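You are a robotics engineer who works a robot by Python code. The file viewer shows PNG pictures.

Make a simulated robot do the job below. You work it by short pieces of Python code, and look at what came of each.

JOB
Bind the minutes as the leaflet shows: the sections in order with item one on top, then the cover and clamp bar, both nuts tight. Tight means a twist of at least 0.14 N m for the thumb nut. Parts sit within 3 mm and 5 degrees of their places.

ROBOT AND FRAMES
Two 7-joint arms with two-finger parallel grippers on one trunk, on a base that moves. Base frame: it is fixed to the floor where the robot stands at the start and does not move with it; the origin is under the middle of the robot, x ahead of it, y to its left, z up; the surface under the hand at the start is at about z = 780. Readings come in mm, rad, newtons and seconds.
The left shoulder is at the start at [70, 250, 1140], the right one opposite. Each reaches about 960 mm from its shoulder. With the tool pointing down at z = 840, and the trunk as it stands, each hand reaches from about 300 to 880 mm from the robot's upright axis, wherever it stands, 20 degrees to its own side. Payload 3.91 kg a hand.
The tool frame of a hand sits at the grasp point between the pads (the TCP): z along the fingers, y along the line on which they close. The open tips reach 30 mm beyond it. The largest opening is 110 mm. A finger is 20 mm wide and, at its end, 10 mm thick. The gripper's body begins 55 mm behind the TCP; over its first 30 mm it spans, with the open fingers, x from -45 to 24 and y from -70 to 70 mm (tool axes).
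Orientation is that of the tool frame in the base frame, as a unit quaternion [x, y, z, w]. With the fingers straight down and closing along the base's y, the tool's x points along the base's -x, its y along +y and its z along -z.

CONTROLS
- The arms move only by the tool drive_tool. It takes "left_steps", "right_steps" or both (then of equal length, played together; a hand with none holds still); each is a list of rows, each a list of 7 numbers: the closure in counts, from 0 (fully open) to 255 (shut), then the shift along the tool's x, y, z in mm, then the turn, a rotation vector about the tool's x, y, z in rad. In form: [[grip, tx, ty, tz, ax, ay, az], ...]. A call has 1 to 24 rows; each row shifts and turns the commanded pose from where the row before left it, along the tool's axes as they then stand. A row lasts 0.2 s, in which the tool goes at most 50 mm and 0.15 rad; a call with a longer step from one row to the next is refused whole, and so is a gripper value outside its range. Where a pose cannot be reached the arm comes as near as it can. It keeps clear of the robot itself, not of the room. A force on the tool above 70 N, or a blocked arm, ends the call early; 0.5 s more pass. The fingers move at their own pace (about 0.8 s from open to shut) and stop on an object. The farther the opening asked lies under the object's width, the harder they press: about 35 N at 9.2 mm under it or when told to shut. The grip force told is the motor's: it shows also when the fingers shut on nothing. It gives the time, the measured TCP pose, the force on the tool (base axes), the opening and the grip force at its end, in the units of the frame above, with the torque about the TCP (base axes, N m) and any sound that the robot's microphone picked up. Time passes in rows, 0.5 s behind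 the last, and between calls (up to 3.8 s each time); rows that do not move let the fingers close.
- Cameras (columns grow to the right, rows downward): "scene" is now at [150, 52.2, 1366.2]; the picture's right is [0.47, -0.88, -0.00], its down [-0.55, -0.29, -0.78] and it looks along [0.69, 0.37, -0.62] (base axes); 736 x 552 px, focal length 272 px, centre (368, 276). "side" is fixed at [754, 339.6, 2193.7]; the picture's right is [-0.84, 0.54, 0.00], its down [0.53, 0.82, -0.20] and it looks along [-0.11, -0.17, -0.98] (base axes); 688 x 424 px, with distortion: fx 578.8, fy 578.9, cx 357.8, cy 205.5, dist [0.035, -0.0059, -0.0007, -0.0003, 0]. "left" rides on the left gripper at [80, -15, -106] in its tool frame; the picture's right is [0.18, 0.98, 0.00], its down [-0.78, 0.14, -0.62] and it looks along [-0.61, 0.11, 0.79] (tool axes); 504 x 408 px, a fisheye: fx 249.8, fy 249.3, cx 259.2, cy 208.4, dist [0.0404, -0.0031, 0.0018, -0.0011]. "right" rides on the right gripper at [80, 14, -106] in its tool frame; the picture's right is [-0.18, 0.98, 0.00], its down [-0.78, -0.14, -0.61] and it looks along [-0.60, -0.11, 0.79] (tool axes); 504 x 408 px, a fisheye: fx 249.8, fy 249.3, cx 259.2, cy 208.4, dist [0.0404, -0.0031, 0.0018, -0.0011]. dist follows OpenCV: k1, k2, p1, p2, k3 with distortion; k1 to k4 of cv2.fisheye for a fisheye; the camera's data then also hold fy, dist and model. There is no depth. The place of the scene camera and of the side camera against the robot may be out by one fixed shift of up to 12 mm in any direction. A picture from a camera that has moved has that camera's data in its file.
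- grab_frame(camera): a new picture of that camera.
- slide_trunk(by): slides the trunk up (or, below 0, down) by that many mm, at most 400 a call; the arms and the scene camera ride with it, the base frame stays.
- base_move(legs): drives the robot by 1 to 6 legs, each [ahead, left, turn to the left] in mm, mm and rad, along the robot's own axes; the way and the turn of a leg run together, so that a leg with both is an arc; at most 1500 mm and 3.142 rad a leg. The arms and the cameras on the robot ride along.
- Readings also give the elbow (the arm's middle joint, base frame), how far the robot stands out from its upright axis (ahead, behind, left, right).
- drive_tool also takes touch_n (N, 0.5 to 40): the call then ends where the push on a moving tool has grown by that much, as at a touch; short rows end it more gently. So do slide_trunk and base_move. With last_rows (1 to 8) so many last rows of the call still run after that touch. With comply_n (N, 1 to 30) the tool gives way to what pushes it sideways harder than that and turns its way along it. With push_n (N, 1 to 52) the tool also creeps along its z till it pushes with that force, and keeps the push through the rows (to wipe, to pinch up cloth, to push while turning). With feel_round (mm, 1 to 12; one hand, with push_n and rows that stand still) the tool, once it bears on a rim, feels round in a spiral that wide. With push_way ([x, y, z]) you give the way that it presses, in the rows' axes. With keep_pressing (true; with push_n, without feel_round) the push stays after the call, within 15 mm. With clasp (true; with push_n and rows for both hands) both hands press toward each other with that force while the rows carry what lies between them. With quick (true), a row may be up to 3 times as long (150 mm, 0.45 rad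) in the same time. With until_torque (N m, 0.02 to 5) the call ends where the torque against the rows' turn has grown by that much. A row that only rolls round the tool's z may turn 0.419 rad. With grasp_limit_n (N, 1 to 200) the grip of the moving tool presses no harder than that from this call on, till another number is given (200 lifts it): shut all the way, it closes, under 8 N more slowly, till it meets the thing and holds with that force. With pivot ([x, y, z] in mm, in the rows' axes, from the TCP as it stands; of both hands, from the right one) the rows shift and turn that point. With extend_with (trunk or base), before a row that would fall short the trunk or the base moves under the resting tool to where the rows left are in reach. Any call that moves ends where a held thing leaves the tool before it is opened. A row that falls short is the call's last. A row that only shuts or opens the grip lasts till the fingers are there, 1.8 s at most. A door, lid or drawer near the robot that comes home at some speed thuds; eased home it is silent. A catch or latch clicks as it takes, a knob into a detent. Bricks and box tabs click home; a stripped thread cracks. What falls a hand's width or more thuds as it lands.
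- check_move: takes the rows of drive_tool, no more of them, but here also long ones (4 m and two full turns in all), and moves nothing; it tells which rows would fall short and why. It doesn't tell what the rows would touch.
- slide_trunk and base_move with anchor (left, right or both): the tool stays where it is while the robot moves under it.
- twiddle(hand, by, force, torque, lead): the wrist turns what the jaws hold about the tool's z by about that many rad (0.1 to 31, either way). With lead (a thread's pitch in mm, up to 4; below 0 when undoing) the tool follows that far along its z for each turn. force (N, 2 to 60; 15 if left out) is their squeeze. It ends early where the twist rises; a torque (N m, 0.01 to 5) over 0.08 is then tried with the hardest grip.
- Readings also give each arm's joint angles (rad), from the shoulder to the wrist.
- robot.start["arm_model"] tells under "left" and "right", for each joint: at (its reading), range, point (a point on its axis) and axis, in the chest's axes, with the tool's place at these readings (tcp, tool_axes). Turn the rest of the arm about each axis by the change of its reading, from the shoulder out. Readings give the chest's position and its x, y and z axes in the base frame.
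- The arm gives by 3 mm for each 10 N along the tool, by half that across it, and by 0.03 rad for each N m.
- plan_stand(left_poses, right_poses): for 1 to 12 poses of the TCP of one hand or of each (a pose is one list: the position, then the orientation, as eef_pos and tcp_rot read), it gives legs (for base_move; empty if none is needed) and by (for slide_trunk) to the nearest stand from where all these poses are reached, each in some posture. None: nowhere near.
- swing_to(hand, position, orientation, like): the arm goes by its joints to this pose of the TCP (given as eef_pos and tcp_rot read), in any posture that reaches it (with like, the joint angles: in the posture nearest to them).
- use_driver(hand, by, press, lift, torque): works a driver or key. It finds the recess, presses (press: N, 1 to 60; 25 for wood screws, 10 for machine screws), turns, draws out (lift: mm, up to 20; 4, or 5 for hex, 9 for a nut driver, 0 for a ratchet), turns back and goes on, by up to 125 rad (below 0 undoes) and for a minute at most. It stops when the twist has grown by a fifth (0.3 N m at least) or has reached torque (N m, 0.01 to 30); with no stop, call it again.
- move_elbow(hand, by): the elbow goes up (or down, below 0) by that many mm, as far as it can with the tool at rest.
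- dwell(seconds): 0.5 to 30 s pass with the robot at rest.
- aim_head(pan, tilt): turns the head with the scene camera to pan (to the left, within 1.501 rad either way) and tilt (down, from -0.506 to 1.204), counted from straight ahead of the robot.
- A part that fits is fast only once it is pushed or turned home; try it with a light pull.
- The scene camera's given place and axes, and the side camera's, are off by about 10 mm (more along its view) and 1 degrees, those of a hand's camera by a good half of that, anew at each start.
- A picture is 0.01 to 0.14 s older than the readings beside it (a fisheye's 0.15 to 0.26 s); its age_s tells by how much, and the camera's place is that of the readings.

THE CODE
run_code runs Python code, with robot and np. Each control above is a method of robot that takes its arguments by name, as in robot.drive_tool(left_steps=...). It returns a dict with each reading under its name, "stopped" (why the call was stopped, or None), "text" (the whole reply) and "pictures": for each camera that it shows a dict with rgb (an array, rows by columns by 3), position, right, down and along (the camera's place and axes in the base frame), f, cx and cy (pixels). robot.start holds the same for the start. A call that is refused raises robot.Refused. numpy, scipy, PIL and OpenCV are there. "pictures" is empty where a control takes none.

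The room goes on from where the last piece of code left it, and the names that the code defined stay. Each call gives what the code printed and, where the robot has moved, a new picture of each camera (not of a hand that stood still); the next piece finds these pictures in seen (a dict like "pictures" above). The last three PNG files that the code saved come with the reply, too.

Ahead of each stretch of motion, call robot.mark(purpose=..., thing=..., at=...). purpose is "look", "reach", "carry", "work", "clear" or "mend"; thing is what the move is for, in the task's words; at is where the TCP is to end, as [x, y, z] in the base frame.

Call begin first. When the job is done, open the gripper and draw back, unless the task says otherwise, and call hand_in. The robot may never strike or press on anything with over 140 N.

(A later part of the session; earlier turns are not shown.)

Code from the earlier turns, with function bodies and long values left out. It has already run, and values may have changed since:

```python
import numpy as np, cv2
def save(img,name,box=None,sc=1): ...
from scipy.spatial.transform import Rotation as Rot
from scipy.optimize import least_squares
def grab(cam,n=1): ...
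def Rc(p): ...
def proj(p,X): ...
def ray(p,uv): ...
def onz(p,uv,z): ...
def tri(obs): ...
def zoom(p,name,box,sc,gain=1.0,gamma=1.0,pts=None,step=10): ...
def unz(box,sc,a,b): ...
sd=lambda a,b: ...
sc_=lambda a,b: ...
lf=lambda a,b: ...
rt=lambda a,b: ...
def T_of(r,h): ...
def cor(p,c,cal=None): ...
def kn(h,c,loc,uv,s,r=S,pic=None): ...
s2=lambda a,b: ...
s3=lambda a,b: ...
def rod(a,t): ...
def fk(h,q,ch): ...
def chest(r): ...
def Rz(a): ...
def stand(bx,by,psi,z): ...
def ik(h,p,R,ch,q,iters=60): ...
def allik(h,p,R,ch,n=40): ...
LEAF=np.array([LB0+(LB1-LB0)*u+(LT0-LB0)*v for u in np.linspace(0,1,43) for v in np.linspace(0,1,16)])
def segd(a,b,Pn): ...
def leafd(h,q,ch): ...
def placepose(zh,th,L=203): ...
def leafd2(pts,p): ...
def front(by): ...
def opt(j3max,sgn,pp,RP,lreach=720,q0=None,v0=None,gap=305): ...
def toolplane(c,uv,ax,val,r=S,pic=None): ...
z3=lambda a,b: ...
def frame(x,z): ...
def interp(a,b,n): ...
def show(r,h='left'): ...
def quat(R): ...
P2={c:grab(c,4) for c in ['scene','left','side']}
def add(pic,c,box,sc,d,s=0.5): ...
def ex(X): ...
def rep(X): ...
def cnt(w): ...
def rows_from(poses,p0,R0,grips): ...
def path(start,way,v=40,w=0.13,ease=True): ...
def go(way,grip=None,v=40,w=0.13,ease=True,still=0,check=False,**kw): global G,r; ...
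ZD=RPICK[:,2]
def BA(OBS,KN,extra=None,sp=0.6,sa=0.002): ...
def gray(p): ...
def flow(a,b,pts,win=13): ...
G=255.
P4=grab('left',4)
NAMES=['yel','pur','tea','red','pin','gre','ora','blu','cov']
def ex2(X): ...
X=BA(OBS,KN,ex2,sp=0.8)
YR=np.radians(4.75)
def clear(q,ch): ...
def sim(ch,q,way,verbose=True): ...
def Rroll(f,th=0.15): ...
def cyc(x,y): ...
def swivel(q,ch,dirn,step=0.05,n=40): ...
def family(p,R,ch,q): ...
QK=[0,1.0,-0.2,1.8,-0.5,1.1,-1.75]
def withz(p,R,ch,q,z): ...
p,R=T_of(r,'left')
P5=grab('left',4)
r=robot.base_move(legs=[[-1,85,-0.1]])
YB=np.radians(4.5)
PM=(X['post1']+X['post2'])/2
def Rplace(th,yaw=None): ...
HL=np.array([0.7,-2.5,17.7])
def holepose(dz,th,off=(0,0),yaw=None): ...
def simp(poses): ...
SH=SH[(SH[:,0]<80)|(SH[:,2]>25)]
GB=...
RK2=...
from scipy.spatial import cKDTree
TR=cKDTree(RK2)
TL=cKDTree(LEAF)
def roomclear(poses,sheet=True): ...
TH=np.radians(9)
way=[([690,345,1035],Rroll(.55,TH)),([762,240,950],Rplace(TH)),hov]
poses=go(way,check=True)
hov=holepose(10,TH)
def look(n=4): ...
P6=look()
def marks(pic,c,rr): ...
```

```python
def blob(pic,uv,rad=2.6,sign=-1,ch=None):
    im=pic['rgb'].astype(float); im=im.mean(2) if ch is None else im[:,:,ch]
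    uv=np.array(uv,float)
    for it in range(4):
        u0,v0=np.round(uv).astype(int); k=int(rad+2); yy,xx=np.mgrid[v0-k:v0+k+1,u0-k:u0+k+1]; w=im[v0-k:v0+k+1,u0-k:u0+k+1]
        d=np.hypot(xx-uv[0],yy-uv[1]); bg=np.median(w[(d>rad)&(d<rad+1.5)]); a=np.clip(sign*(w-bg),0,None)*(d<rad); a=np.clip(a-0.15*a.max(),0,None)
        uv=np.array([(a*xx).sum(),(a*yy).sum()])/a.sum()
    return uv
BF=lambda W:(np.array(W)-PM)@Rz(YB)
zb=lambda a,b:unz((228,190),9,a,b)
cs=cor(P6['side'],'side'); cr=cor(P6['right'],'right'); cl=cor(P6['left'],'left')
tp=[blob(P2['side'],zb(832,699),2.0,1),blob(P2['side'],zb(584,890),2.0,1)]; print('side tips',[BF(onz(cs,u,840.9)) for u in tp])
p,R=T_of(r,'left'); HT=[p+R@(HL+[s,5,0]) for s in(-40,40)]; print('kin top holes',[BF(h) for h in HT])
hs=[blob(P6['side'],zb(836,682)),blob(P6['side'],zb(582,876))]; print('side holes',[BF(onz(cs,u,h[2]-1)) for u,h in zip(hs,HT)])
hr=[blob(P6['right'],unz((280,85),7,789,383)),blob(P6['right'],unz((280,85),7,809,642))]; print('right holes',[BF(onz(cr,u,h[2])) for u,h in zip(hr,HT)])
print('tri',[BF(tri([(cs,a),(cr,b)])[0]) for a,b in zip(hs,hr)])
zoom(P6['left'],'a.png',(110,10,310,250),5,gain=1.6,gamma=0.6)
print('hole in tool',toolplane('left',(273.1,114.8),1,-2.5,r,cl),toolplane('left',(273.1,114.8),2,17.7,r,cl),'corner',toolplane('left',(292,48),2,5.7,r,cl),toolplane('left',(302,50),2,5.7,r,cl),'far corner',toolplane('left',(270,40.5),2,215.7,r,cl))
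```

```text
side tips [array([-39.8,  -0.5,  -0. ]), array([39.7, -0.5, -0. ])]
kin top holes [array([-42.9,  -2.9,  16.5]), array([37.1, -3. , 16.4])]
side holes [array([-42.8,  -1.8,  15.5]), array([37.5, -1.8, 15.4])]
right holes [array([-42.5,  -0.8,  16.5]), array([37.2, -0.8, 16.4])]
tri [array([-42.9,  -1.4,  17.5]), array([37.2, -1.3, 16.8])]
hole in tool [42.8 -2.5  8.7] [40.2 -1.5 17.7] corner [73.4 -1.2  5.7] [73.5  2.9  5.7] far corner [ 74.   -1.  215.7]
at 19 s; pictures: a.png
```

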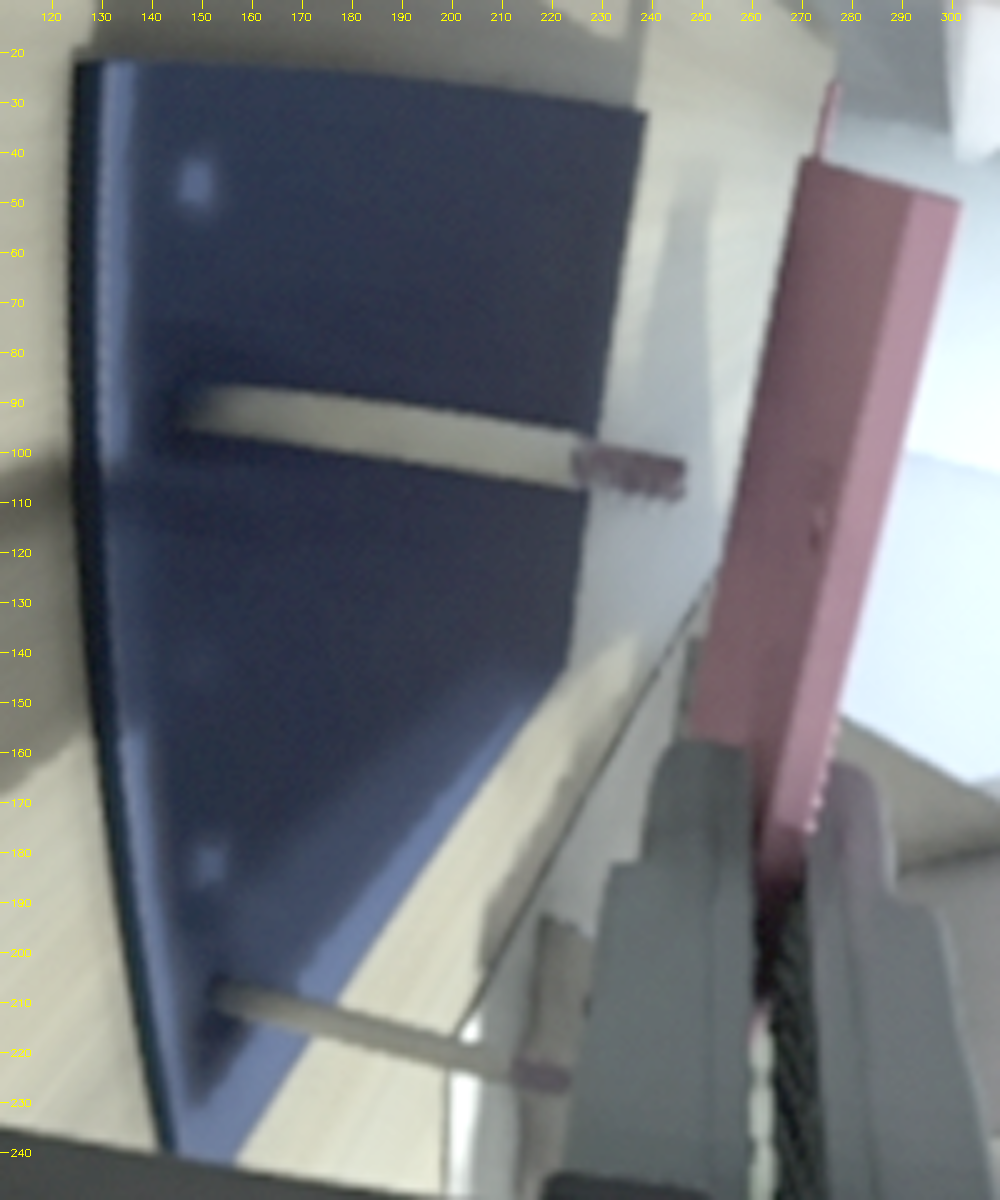

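```python
zl=lambda a,b:unz((110,10),5,a,b)
BM={k:BF(X[k]) for k in['base_fl','base_fr','base_nl','base_nr','post1','post2','foot1','foot2']}; print(BM)
H_=55.9
def fitbase(cam,obs,free=(0,1,2,5)):
    def res(x):
        d=np.zeros(6); d[list(free)]=x[:len(free)]; Rm=Rz(YB)@Rot.from_rotvec(d[3:]).as_matrix()
        out=[(proj(cam,PM+Rz(YB)@d[:3]+Rm@np.array(m,float))[0]-uv)/s for m,uv,s in obs]
        return np.concatenate(out+[[d[3]/0.004,d[4]/0.004,d[5]/0.01]])
    o=least_squares(res,np.zeros(len(free))); d=np.zeros(6); d[list(free)]=o.x; return d,o.fun
obs=[((40,0,0),zl(684,481),(0.7,0.4)),((40,0,-10),zl(575,463),(1.5,0.4)),((40,0,-H_),zl(190,408),(1.5,0.4)),((-40,0,-10),zl(513,1073),(1.5,0.4)),((-40,0,-H_),zl(215,992),(1.5,0.6)),((75.3,13.5,-H_),zl(103,60),(0.7,2)),((75.3,-198.5,-H_),zl(648,113),(0.5,0.7))]
for fr in[(0,1,2,5),(0,1,2,3,4,5)]:
    d,e=fitbase(cl,[(m,u,np.array(s)) for m,u,s in obs],fr); print(d[:3],np.degrees(d[3:]).round(2).tolist(),e)
HM=np.array([0.2,0.85,17.7]); print('hole mid',BF(p+R@HM))
```

```text
{'base_fl': array([ 75. ,  13.5, -56.2]), 'base_fr': array([  75. , -198.5,  -56.2]), 'base_nl': array([-75.8,  13.5, -56. ]), 'base_nr': array([ -76.2, -199.4,  -56. ]), 'post1': array([-40.,  -0.,   0.]), 'post2': array([40.,  0., -0.]), 'foot1': array([-39.9,  -0. , -55.9]), 'foot2': array([ 40.2,   0.2, -55.8])}
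[-1.7 -1.  -0.8] [0.0, 0.0, 0.03] [ 0.1  1.1  1.2  0.5 -2.3 -1.6  1.  -0.3 -0.9 -0.4  0.1  0.6 -0.3  0.4  0.   0.   0. ]
[-1.6 -1.1 -0.7] [-0.05, 0.18, 0.04] [ 0.1  0.8  1.2  0.3 -2.3 -1.1  1.2 -0.4 -0.6 -0.2 -0.1  0.8 -0.2  0.5 -0.2  0.8  0.1]
hole mid [-3.4 -2.7 14.8]
at 19 s; pictures: none, as the robot has not moved
```

```python
def nudge(d,n=2,still=2,grip=None,rot=None,**kw):
    global r,G
    p,R=T_of(r,'left'); D=Rz(YB)@np.array(d,float); g=G if grip is None else grip
    rv=np.zeros(3) if rot is None else Rz(YB)@np.array(rot,float)
    poses=[(p+D*t,Rot.from_rotvec(rv*t).as_matrix()@R) for t in np.arange(1,n+1)/n]
    r=robot.drive_tool(left_steps=rows_from(poses,p,R,[g]*n)+[[g,0,0,0,0,0,0]]*still,**kw); G=g; show(r)
    print('   moved',(T_of(r,'left')[0]-p)@Rz(YB),'TCP in BF',BF(T_of(r,'left')[0]))
nudge([2.45,1.3,-10],n=2)
R7=r; P7=look()
zoom(P7['left'],'a.png',(110,10,310,250),5,gain=1.6,gamma=0.6)
zoom(P7['side'],'b.png',(275,250,345,312),14,gamma=0.8)
```

```text
t 19.7 stop None p [784.3 197.7 848.8] F [0.4, -0.7, -1.1] T [0.11, 0.04, 0.01] w 4.2 34.9
   q [0.852, 0.625, -0.939, 1.147, -0.702, 1.014, -0.024] elb [430.6, 536.3, 929.0] chest [60.4, 103.4, 1140.0] []
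   moved [ 3.6  0.5 -8.9] TCP in BF [-0.1 15.5  7.9]
at 20 s; pictures: scene, left, side, a.png, b.png
```

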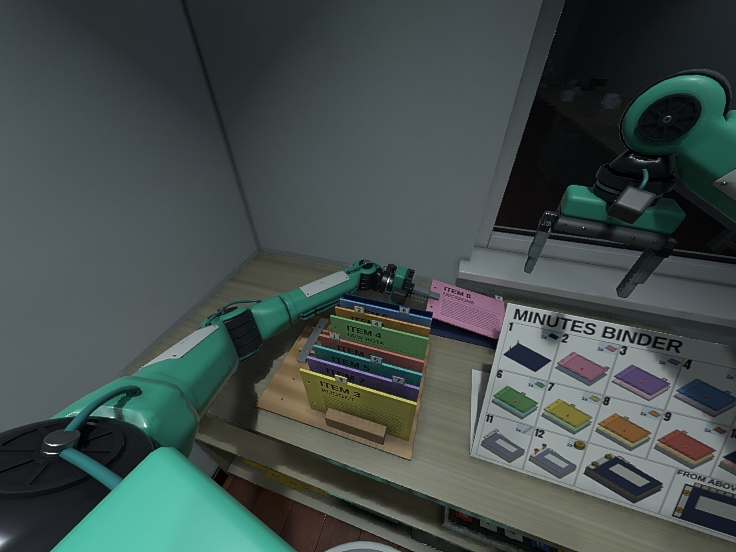

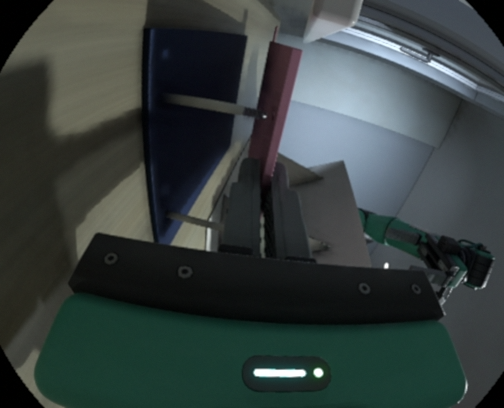

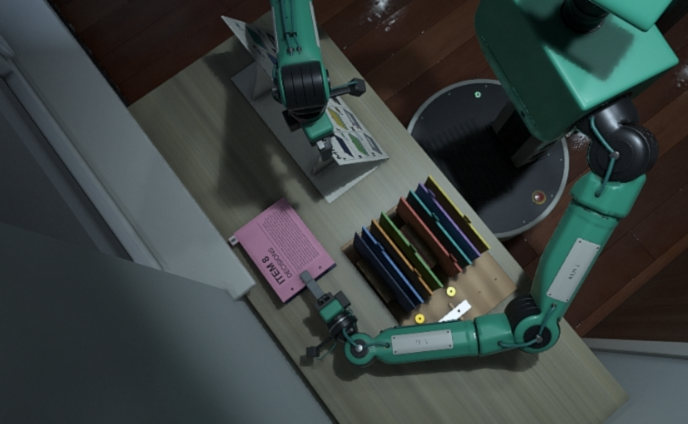

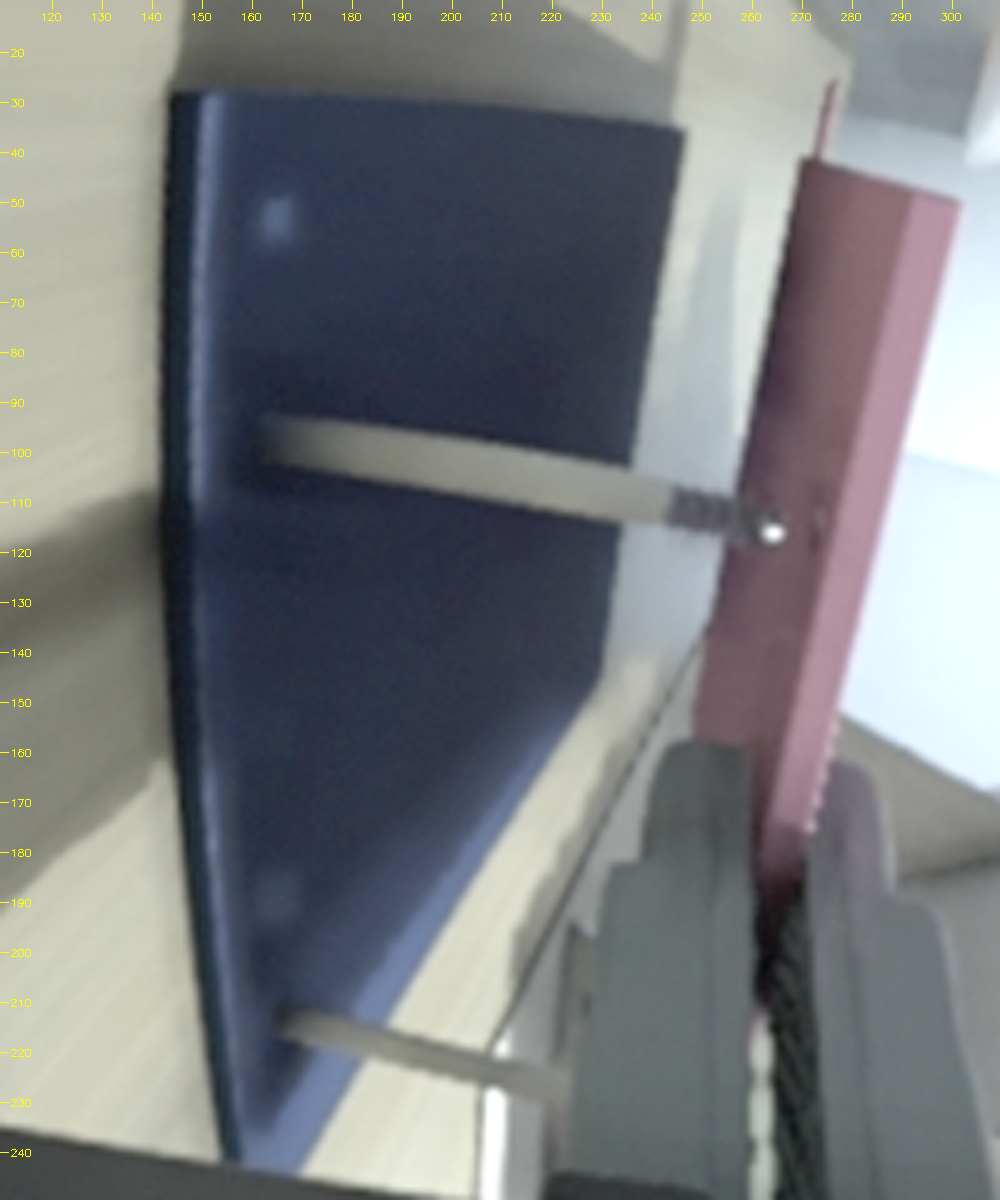

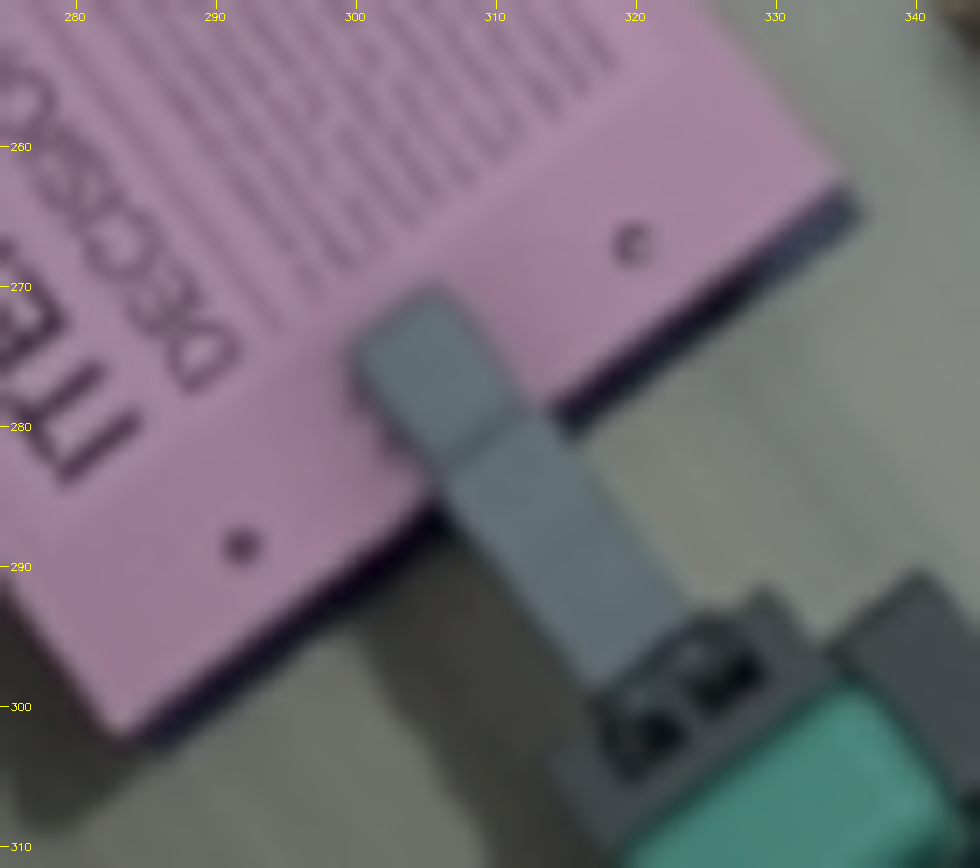

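```python
cl=cor(P7['left'],'left'); p,R=T_of(r,'left')
obs=[((40,0,0),zl(780,522),(0.7,0.6)),((40,0,-10),zl(672,503),(1.5,0.4)),((40,0,-H_),zl(268,440),(1.5,0.4)),((-40,0,-12),zl(555,1086),(2.5,0.4)),((-40,0,-H_),zl(280,1019),(1.5,0.6)),((75.3,13.5,-H_),zl(200,92),(0.7,2)),((75.3,-198.5,-H_),zl(687,130),(0.5,0.7))]
d,e=fitbase(cl,[(m,u,np.array(s)) for m,u,s in obs]); print(d[:3],np.degrees(d[3:]).round(2).tolist(),e)
HM=np.array([-0.3,0.85,17.7]); print('hole-post',BF(p+R@HM)-d[:3])
q=np.array([[283,279],[288,274],[300,255],[284,299]],float); n=flow(P6['side'],P7['side'],q,9); print((n-q).round(2).tolist())
dd=(n-q)[:2].mean(0); print('side holes',[BF(onz(cs,u+dd,HT[0][2]-1-9.5)) for u in hs])
print(blob(P7['side'],unz((275,250),14,240,546)),blob(P7['side'],unz((275,250),14,633,244)),hs)
```

```text
[-0.3 -2.3 -0.9] [0.0, 0.0, 0.33] [-0.9  1.5  0.8  1.2 -1.3 -2.4  1.6  1.5 -0.5 -2.5  0.9  0.6 -0.6 -0.1  0.   0.   0.6]
hole-post [-0.1  0.1  6.8]
[[-0.26, 1.66], [-0.37, 1.75], [-0.49, 1.76], [-0.44, 1.44]]
side holes [array([-40.1,  -0.2,   6. ]), array([40.8, -0.2,  6. ])]
[291.8 288.6] [319.6 267. ] [array([320.3, 265.3]), array([292.2, 286.9])]
at 20 s; pictures: none, as the robot has not moved
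```

```python
robot.mark(purpose='carry',thing='section item 8',at=(T_of(r,'left')[0]-[0,0,17]).tolist())
nudge([0,0,-17],n=5,touch_n=3)
print(r['text'][-300:])
R8=r; P8=look()
zoom(P8['left'],'a.png',(130,10,330,250),5,gain=1.6,gamma=0.6)
zoom(P8['side'],'b.png',(275,250,345,312),14,gamma=0.8)
```

```text
t 21.3 stop None p [784.7 197.6 830.2] F [-0.4, 0.3, -1.8] T [0.14, -0.01, 0.01] w 4.2 34.9
   q [0.838, 0.606, -0.935, 1.108, -0.7, 1.026, -0.059] elb [428.2, 531.6, 920.9] chest [60.3, 103.4, 1140.0] []
   moved [  0.4  -0.1 -18.6] TCP in BF [  0.3  15.3 -10.7]
142, -3.84]
trunk travel left (down, up): [-575.0, 365.0]
robot x, y, heading: [55.9, 99.9, -0.101]
stands out: [799.0, 290.0, 548.0, 460.0]
chest position: [60.3, 103.4, 1140.0]
chest axes: [[0.9945, -0.1045, -0.0045], [0.1045, 0.9945, -0.0007], [0.0045, 0.0002, 1.0]]
head pan, tilt: [0.487, 0.667]
at 21 s; pictures: scene, left, side, a.png, b.png
```

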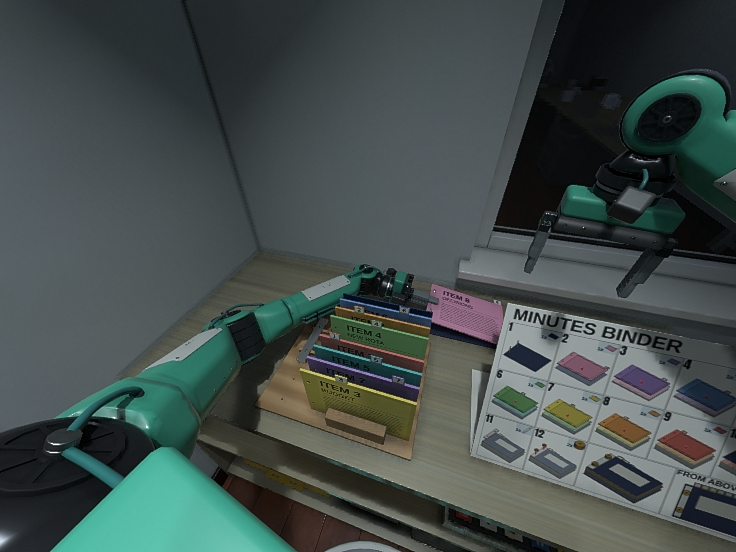

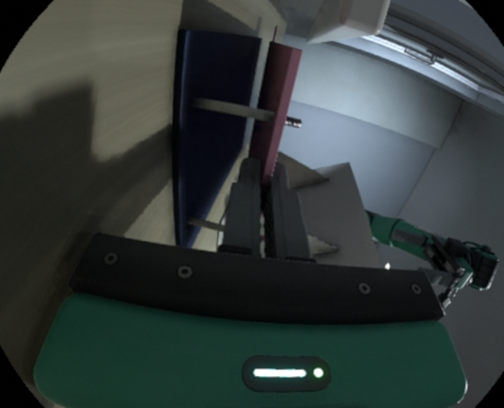

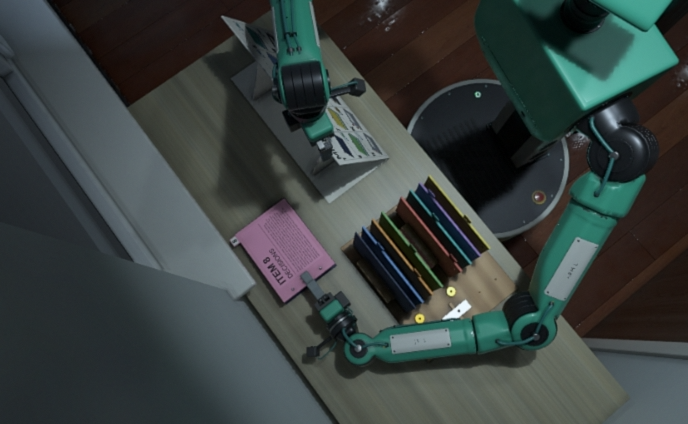

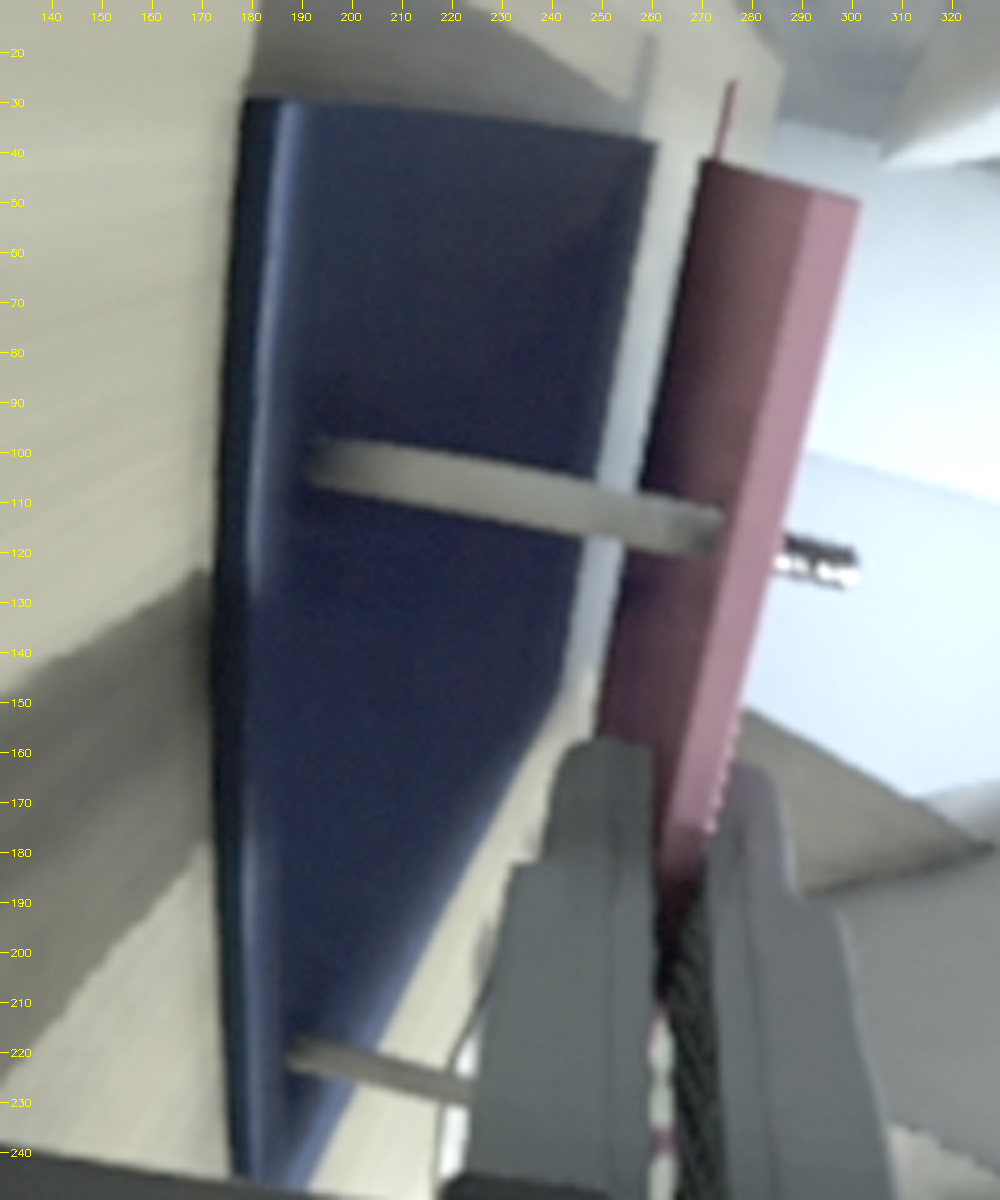

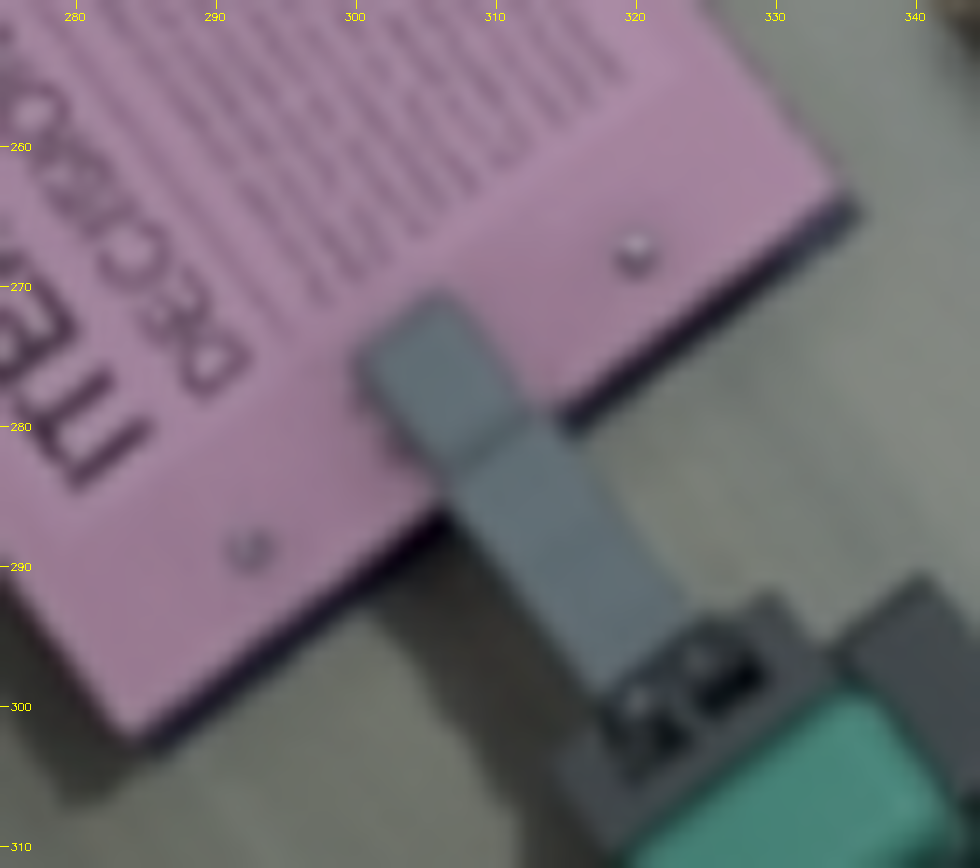

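```python
robot.mark(purpose='carry',thing='section item 8',at=T_of(r,'left')[0].tolist())
G=cnt(54)
r=robot.drive_tool(left_steps=[[cnt(14),0,0,0,0,0,0],[G,0,0,0,0,0,0],[G,0,0,0,0,0,0]]); show(r); print(r['text'][-200:])
P9=look()
zoom(P9['left'],'a.png',(130,10,380,250),4,gain=1.6,gamma=0.6)
```

```text
t 22.7 stop None p [785.4 197.3 830.1] F [-0.3, -0.2, -0.3] T [-0.01, -0.01, -0.01] w 54.3 0.8
   q [0.838, 0.604, -0.937, 1.108, -0.7, 1.026, -0.058] elb [428.2, 531.6, 920.9] chest [60.3, 103.4, 1140.0] []
stands out: [799.0, 290.0, 547.0, 460.0]
chest position: [60.3, 103.4, 1140.0]
chest axes: [[0.9945, -0.1045, -0.0045], [0.1045, 0.9945, -0.0007], [0.0046, 0.0002, 1.0]]
head pan, tilt: [0.487, 0.667]
at 23 s; pictures: scene, left, side, a.png
```

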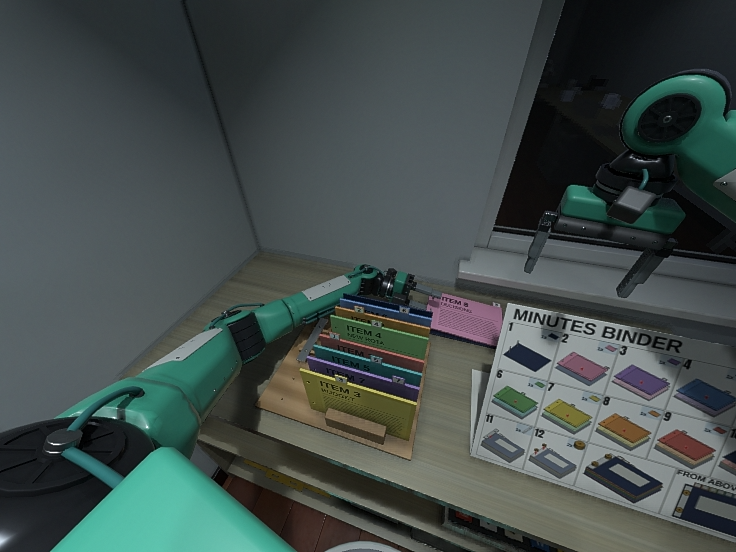

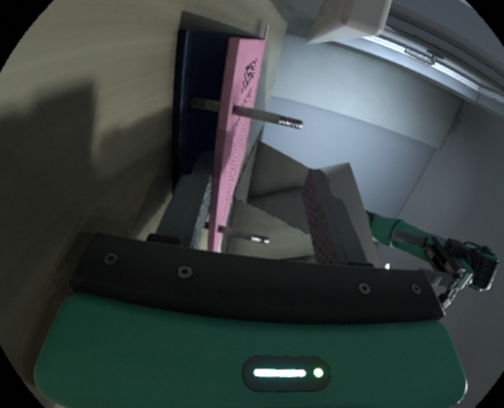

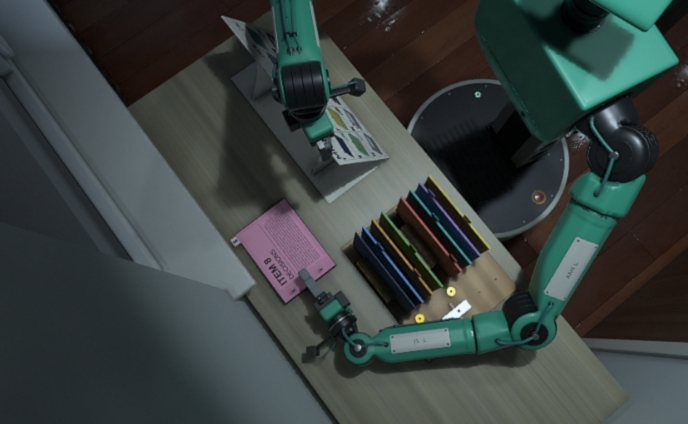

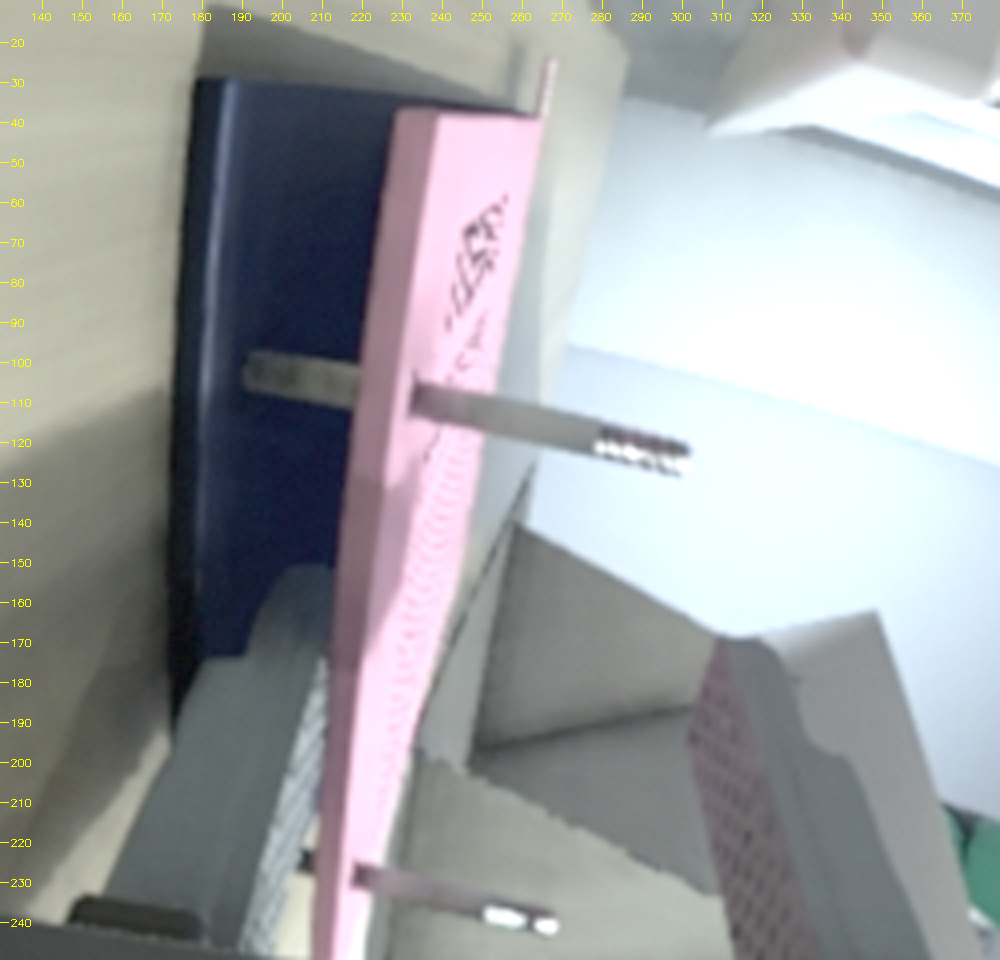

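```python
RPICK=Rz(YR)@frame([0,0,1],[0,-1,0]); ZD=RPICK[:,2]
def edge_of(n):
    L=X[n+'L']; B=X.get(n+'B')
    x=(L[0]+B[0])/2 if B is not None else L[0]+2.8
    y=365.9+(x-523)*np.tan(YR)
    return np.array([x,y,861.1])
for n in NAMES: print(n,edge_of(n),X[n+'L'])
def simq(q,poses,cur=None,ch=None):
    ch=ch or chest(r); cur=cur or fk('left',q,ch)[:2]; lo=np.ones(3)*1e9; jm=0
    for nx in poses:
        qo=q
        for a in interp(cur,nx,3):
            q=ik('left',a[0],a[1],ch,q,100)
            if q is None: print('   fail at',nx[0]); return
            lo=np.minimum(lo,clear(q,ch))
        cur=nx; jm=max(jm,np.abs(q-qo).max())
    print('   q',np.round(q,2).tolist(),'elbow',fk('left',q,ch)[2][3].round(),'clear',lo.round(),'max dq',round(jm,2))
    return q
def back_way(n,p):
    e=edge_of(n); pre=e-ZD*48; YD=Rz(YB)@[0,1,0]
    w=[(p+YD*45+[0,0,2],Rplace(TH)),([765,345,868],Rroll(.88,TH)),([700,445,885],Rroll(.6,TH))]
    if pre[0]<560: w.append(([590,455,882],Rroll(.22,TH)))
    w+=[(pre-ZD*22+[6,0,5],Rroll(.02,TH)),(pre,RPICK)]
    return w
def carry_way(n,hov):
    e=edge_of(n); g=e-ZD*6
    return [(g+[0,0,35],RPICK),(g+[0,0,165],RPICK),([g[0]+(690-g[0])*0.3,g[1]-3,1046],Rroll(.1,TH)),([700,335,1036],Rroll(.58,TH)),([765,238,950],Rplace(TH)),hov]
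ORDER=['pin','pur','blu','tea','gre','yel','ora','red','cov']
q=np.array(r['left_joint angles']); st=T_of(r,'left')
for n in ORDER[1:4]:
    print(n); ps=path(st,back_way(n,st[0]),v=46,w=0.14); print('  back',len(ps),roomclear(ps,False).min(0).round()); q=simq(q,ps)
    if q is None: break
    g=(edge_of(n)-ZD*6,RPICK); q=simq(q,[g]); ps=path(g,carry_way(n,hov),v=46,w=0.14); print('  carry',len(ps),roomclear(ps[5:]).min(0).round()); q=simq(q,ps+[st])
    if q is None: break
```

```text
yel [415.3 357.  861.1] [415.1 357.2 934.8]
pur [441.9 359.2 861.1] [441.8 359.3 934.8]
tea [468.9 361.4 861.1] [468.9 361.5 934.9]
red [496.1 363.7 861.1] [496.  363.5 935.1]
pin [522.9 365.9 861.1] [522.7 366.2 935. ]
gre [550.  368.1 861.1] [550.  367.9 934.8]
ora [577.2 370.4 861.1] [576.9 370.4 934.9]
blu [604.3 372.7 861.1] [604.  372.5 935. ]
cov [626.8 374.5 861.1] [624.  373.9 934.6]
pur
  back 18 [ 20. 286.  31.  99. 785.]
   q [-0.72, 1.2, 0.15, 1.96, -0.3, 1.1, -2.04] elbow [ 112.  723. 1020.] clear [29. 39.  9.] max dq 0.31
   q [-0.58, 1.19, -0.01, 2.02, -0.33, 0.98, -2.02] elbow [ 126.  719. 1005.] clear [153.  39.  15.] max dq 0.15
  carry 24 [ 19.  95.  33.  14. 810.]
   fail at [753.  262.7 979.3]
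at 23 s; pictures: none, as the robot has not moved
```

```python
def swingsim(q0,q1,ch):
    qs=[q0+(q1-q0)*t for t in np.linspace(0,1,25)]; ps=[fk('left',q,ch)[:2] for q in qs]
    rc=roomclear(ps,False); print('   swing room',rc.min(0).round(),'at',rc[:,0].argmin(),'arm',np.min([clear(q,ch) for q in qs],0).round(),'mid',ps[8][0].round(),ps[16][0].round())
def retreat_way(p):
    YD=Rz(YB)@[0,1,0]; return [(p+YD*45+[0,0,2],Rplace(TH)),([758,385,875],Rroll(.9,TH))]
ch=chest(r); q0=np.array(r['left_joint angles']); st=T_of(r,'left')
ps=path(st,retreat_way(st[0]),v=46); qr=simq(q0,ps); print(roomclear(ps,False).min(0).round())
QPRE={}
for n in ORDER[1:]:
    pre=edge_of(n)-ZD*48
    for z in ((880,) if n not in('pur','yel') else (850,880,910)):
        q=withz(pre,RPICK,ch,QK,z); print(n,z,np.round(q,2).tolist(),fk('left',q,ch)[2][3].round()); swingsim(qr,q,ch); QPRE[n,z]=q
        g=(edge_of(n)-ZD*6,RPICK); ps=path(g,carry_way(n,hov),v=46,w=0.14); simq(q,[g]+ps+[st])
```

```text
q [0.77, 0.87, -0.8, 1.11, -0.59, 1.29, -0.25] elbow [378. 619. 958.] clear [ 29.  39. 139.] max dq 0.06
[ 91. 286.  31.  99. 785.]
pur 850 [-0.47, 0.64, 0.39, 1.96, -0.85, 1.44, -1.5] [ 52. 602. 851.]
   swing room [  2. 288.  40.  99. 769.] at 13 arm [118.   5. 131.] mid [655. 345. 849.] [549. 364. 847.]
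   q [0.77, 0.54, -0.76, 1.08, -0.87, 1.1, 0.01] elbow [424. 510. 899.] clear [17. 29. 67.] max dq 0.14
pur 880 [-0.52, 0.75, 0.34, 1.96, -0.76, 1.35, -1.59] [ 54. 633. 881.]
   swing room [  2. 302.  40.  99. 761.] at 12 arm [131.   3. 100.] mid [653. 357. 841.] [546. 375. 840.]
   q [0.81, 0.57, -0.85, 1.08, -0.78, 1.06, -0.03] elbow [429. 519. 911.] clear [21. 38. 40.] max dq 0.17
pur 910 [-0.57, 0.86, 0.29, 1.96, -0.66, 1.27, -1.68] [ 61. 661. 913.]
   swing room [  3. 315.  40.  99. 756.] at 14 arm [144.  -0.  73.] mid [651. 370. 835.] [543. 387. 834.]
   q [0.84, 0.59, -0.93, 1.08, -0.7, 1.04, -0.06] elbow [434. 525. 922.] clear [24. 38. 21.] max dq 0.25
blu 880 [0.05, 0.87, -0.07, 1.54, -0.7, 1.36, -1.59] [216. 642. 882.]
   swing room [  3. 344.  40.  99. 790.] at 19 arm [164.  36. 103.] mid [706. 383. 862.] [654. 397. 858.]
   q [0.8, 0.57, -0.84, 1.08, -0.79, 1.07, -0.02] elbow [429. 518. 909.] clear [20. 35. 77.] max dq 0.13
tea 880 [-0.43, 0.78, 0.28, 1.9, -0.75, 1.34, -1.58] [ 81. 637. 877.]
   swing room [  2. 308.  40.  99. 767.] at 20 arm [136.  10.  98.] mid [662. 362. 845.] [564. 378. 843.]
   q [0.8, 0.57, -0.84, 1.08, -0.79, 1.07, -0.02] elbow [429. 518. 909.] clear [20. 36. 47.] max dq 0.17
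gre 880 [-0.16, 0.87, 0.07, 1.7, -0.7, 1.33, -1.59] [163. 650. 883.]
   swing room [  6. 331.  40.  99. 781.] at 19 arm [157.  27.  92.] mid [688. 378. 854.] [618. 392. 851.]
   q [0.8, 0.57, -0.84, 1.08, -0.79, 1.07, -0.03] elbow [429. 518. 909.] clear [20. 36. 59.] max dq 0.13
yel 850 [-0.54, 0.6, 0.44, 2.01, -0.86, 1.46, -1.51] [ 25. 592. 853.]
   swing room [  1. 281.  40.  99. 764.] at 17 arm [111.  -1. 138.] mid [646. 339. 846.] [532. 359. 845.]
   q [0.77, 0.54, -0.76, 1.08, -0.86, 1.1, 0.0] elbow [425. 511. 900.] clear [17. 33. 62.] max dq 0.15
yel 880 [-0.59, 0.68, 0.4, 2.01, -0.79, 1.39, -1.57] [ 26. 617. 876.]
   swing room [  1. 291.  40.  99. 758.] at 11 arm [121.  -3. 114.] mid [645. 348. 840.] [529. 367. 838.]
   q [0.8, 0.57, -0.84, 1.08, -0.79, 1.07, -0.03] elbow [429. 518. 910.] clear [20. 37. 42.] max dq 0.19
yel 910 [-0.64, 0.79, 0.36, 2.01, -0.71, 1.31, -1.66] [ 32. 647. 908.]
   swing room [  3. 305.  40.  99. 751.] at 15 arm [134.  -7.  84.] mid [643. 361. 832.] [526. 379. 831.]
   q [0.84, 0.59, -0.93, 1.08, -0.71, 1.04, -0.06] elbow [433. 525. 921.] clear [23. 38. 21.] max dq 0.26
ora 880 [-0.05, 0.87, 0.0, 1.63, -0.7, 1.34, -1.59] [189. 646. 881.]
   swing room [  3. 338.  40.  99. 786.] at 16 arm [160.  32.  97.] mid [697. 381. 858.] [636. 394. 855.]
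   q [0.8, 0.57, -0.84, 1.08, -0.8, 1.07, -0.02] elbow [428. 517. 909.] clear [20. 35. 68.] max dq 0.13
red 880 [-0.35, 0.82, 0.21, 1.84, -0.72, 1.32, -1.59] [109. 646. 882.]
   swing room [  2. 317.  40.  99. 771.] at 17 arm [145.  16.  91.] mid [671. 369. 848.] [582. 385. 845.]
   q [0.8, 0.57, -0.85, 1.08, -0.79, 1.07, -0.03] elbow [429. 518. 910.] clear [20. 37. 48.] max dq 0.18
cov 880 [0.13, 0.84, -0.1, 1.47, -0.72, 1.39, -1.58] [238. 634. 878.]
   swing room [  8. 348.  40.  99. 794.] at 21 arm [165.  39. 114.] mid [714. 384. 865.] [669. 398. 861.]
   q [0.8, 0.56, -0.83, 1.08, -0.8, 1.07, -0.02] elbow [428. 517. 908.] clear [20. 33. 88.] max dq 0.13
at 23 s; pictures: none, as the robot has not moved
```

```python
def back_way(n,p,f1=.88,f2=.6,f3=.22,y=450,z=885):
    e=edge_of(n); pre=e-ZD*48; YD=Rz(YB)@[0,1,0]
    w=[(p+YD*45+[0,0,2],Rplace(TH)),([765,340,850+(z-850)*0.7],Rroll(f1,TH)),([700,y-5,z],Rroll(f2,TH))]
    if pre[0]<560: w.append(([pre[0]*0.45+700*0.55,y,z],Rroll(f3,TH)))
    w+=[(pre-ZD*12+[10,0,(z-861)*0.3],Rroll(.02,TH)),(pre,RPICK)]
    return w
for kw in [dict(),dict(y=425),dict(f1=.5,f2=.1,f3=0.02),dict(f1=.5,f2=.1,f3=0.02,y=430),dict(f1=.3,f2=0.01,f3=0.0,y=430),dict(f1=1,f2=.95,f3=.7),dict(z=950),dict(z=990,y=420),dict(z=990,y=420,f1=.6,f2=.3,f3=.1)]:
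    ps=path(st,back_way('pur',st[0],**kw),v=46,w=0.14); print(kw,len(ps),roomclear(ps,False).min(0).round()); simq(q0,ps)
```

```text
{} 16 [ 20. 287.  31.  99. 785.]
   q [-0.71, 1.19, 0.15, 1.96, -0.3, 1.1, -2.04] elbow [ 112.  723. 1019.] clear [30. 39. 11.] max dq 0.3
{'y': 425} 16 [ 20. 287.  31.  99. 785.]
   q [-0.7, 1.16, 0.16, 1.96, -0.34, 1.11, -2.0] elbow [ 104.  718. 1008.] clear [30. 39. 15.] max dq 0.29
{'f1': 0.5, 'f2': 0.1, 'f3': 0.02} 23 [ 20. 286.  30.  99. 785.]
   q [-0.68, 1.11, 0.18, 1.96, -0.4, 1.13, -1.94] elbow [ 96. 712. 993.] clear [29. 39. 21.] max dq 0.21
{'f1': 0.5, 'f2': 0.1, 'f3': 0.02, 'y': 430} 23 [ 20. 286.  30.  99. 785.]
   q [-0.68, 1.1, 0.18, 1.96, -0.41, 1.13, -1.93] elbow [ 94. 710. 990.] clear [29. 39. 23.] max dq 0.21
{'f1': 0.3, 'f2': 0.01, 'f3': 0.0, 'y': 430} 24 [ 20. 287.  30.  99. 785.]
   q [-0.67, 1.1, 0.18, 1.96, -0.41, 1.13, -1.93] elbow [ 93. 710. 989.] clear [29. 39. 23.] max dq 0.21
{'f1': 1, 'f2': 0.95, 'f3': 0.7} 21 [ 20. 286.  31.  99. 785.]
   q [-0.28, 1.57, -0.57, 1.96, 0.16, 1.07, -2.5] elbow [ 207.  740. 1126.] clear [29. 39.  5.] max dq 0.22
{'z': 950} 18 [ 20. 287.  31.  99. 785.]
   q [-0.71, 1.19, 0.15, 1.96, -0.31, 1.1, -2.03] elbow [ 111.  723. 1018.] clear [29. 39.  4.] max dq 0.37
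{'z': 990, 'y': 420} 19 [ 20. 287.  31.  99. 785.]
   q [-0.68, 1.11, 0.18, 1.96, -0.4, 1.13, -1.94] elbow [ 95. 711. 991.] clear [30. 39.  5.] max dq 0.44
{'z': 990, 'y': 420, 'f1': 0.6, 'f2': 0.3, 'f3': 0.1} 21 [ 20. 286.  30.  99. 785.]
   q [-0.64, 1.01, 0.22, 1.96, -0.51, 1.18, -1.83] elbow [ 79. 693. 960.] clear [29. 39. 16.] max dq 0.27
at 23 s; pictures: none, as the robot has not moved
```

```python
BARP=np.array([[x,y,803] for x in np.linspace(495,642,12) for y in (425,440,458)]+[[516,392,799],[614,403,799]]); TB=cKDTree(BARP)
def swingsim(q0,q1,ch):
    qs=[q0+(q1-q0)*t for t in np.linspace(0,1,25)]; ps=[fk('left',q,ch)[:2] for q in qs]
    rc=roomclear(ps,False); print('   swing rack',rc[:,0].min().round(),'at',rc[:,0].argmin(),'low',rc[:,4].min().round(),'arm',np.min([clear(q,ch) for q in qs],0).round(),'path',[ps[i][0].round().tolist() for i in(6,12,18)])
def out_way(p,I):
    YD=Rz(YB)@[0,1,0]; return [(p+YD*45+[0,0,2],Rplace(TH)),([762,350,875],Rroll(.8,TH)),I]
for I in [([690,460,900],Rroll(.5,TH)),([640,470,900],Rroll(.3,TH))]:
    ps=path(st,out_way(st[0],I),v=46,w=0.14); print(len(ps),roomclear(ps,False).min(0).round()); qr=simq(q0,ps)
    for n in ['pur','yel','gre']:
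        pre=edge_of(n)-ZD*65+[0,0,15]; q=withz(pre,RPICK,ch,QK,900); print(n); swingsim(qr,q,ch)
```

```text
9 [ 73. 287.  31.  99. 785.]
   q [0.5, 1.05, -0.55, 1.28, -0.5, 1.34, -0.89] elbow [302. 671. 965.] clear [29. 39. 82.] max dq 0.14
pur
   swing rack 15.0 at 13 low 800.0 arm [191.  35.  82.] path [[631.0, 427.0, 877.0], [567.0, 414.0, 867.0], [502.0, 415.0, 867.0]]
yel
   swing rack 10.0 at 11 low 795.0 arm [187.  29.  82.] path [[625.0, 422.0, 874.0], [555.0, 408.0, 864.0], [482.0, 411.0, 865.0]]
gre
   swing rack 29.0 at 16 low 818.0 arm [205.  53.  77.] path [[656.0, 442.0, 888.0], [620.0, 433.0, 880.0], [583.0, 430.0, 876.0]]
11 [ 62. 287.  31.  99. 785.]
   q [0.28, 1.12, -0.4, 1.42, -0.43, 1.32, -1.24] elbow [256. 691. 971.] clear [29. 39. 58.] max dq 0.16
pur
   swing rack 24.0 at 14 low 815.0 arm [200.  43.  58.] path [[593.0, 438.0, 884.0], [542.0, 422.0, 875.0], [490.0, 419.0, 873.0]]
yel
   swing rack 20.0 at 15 low 810.0 arm [196.  38.  58.] path [[586.0, 434.0, 881.0], [529.0, 417.0, 873.0], [470.0, 415.0, 871.0]]
gre
   swing rack 34.0 at 19 low 828.0 arm [211.  54.  58.] path [[618.0, 452.0, 891.0], [594.0, 440.0, 885.0], [570.0, 434.0, 880.0]]
at 23 s; pictures: none, as the robot has not moved
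```

```python
def goback(n,**kw):
    st=T_of(r,'left'); way=back_way(n,st[0],f1=.78,f2=.48,f3=.16,y=440,z=885)
    ps=path(st,way,v=44,w=0.135); rc=roomclear(ps,False); print(len(ps),rc.min(0).round(),rc[:-2,0].min().round()); q=simp(ps)
    assert q is not None and len(ps)<=22
    g0=G; robot.mark(purpose='reach',thing=TITLE[n],at=(edge_of(n)-ZD*6).tolist())
    go(way,grip=lambda k:[g0]*3+[cnt(18)]*(k-3),v=44,w=0.135,still=2)
TITLE=dict(pin='section item 8',pur='section item 7',blu='section item 6',tea='section item 5',gre='section item 4',yel='section item 3',ora='section item 2',red='section item 1',cov='cover')
p,R=T_of(r,'left'); YD=Rz(YB)@[0,1,0]
robot.mark(purpose='clear',thing='section item 8',at=(p+YD*45).tolist())
go([(p+YD*45+[0,0,2],R)],v=22,still=1)
P10=look()
zoom(P10['left'],'a.png',(150,10,380,250),4,gain=1.3,gamma=0.6)
zoom(P10['side'],'b.png',(228,190,345,312),9,gamma=0.8)
```

```text
t 23.9 stop None p [782.  243.4 833.2] F [0.0, -0.8, -1.0] T [-0.01, 0.02, 0.0] w 54.2 0.1
   q [0.82, 0.668, -0.909, 1.107, -0.674, 1.089, -0.077] elb [418.3, 553.1, 926.8] chest [60.3, 103.6, 1140.0] []
   rows 5 err [0.1 1.2 1.1] [0.0, 0.0, 0.0]
at 24 s; pictures: scene, left, side, a.png, b.png
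```

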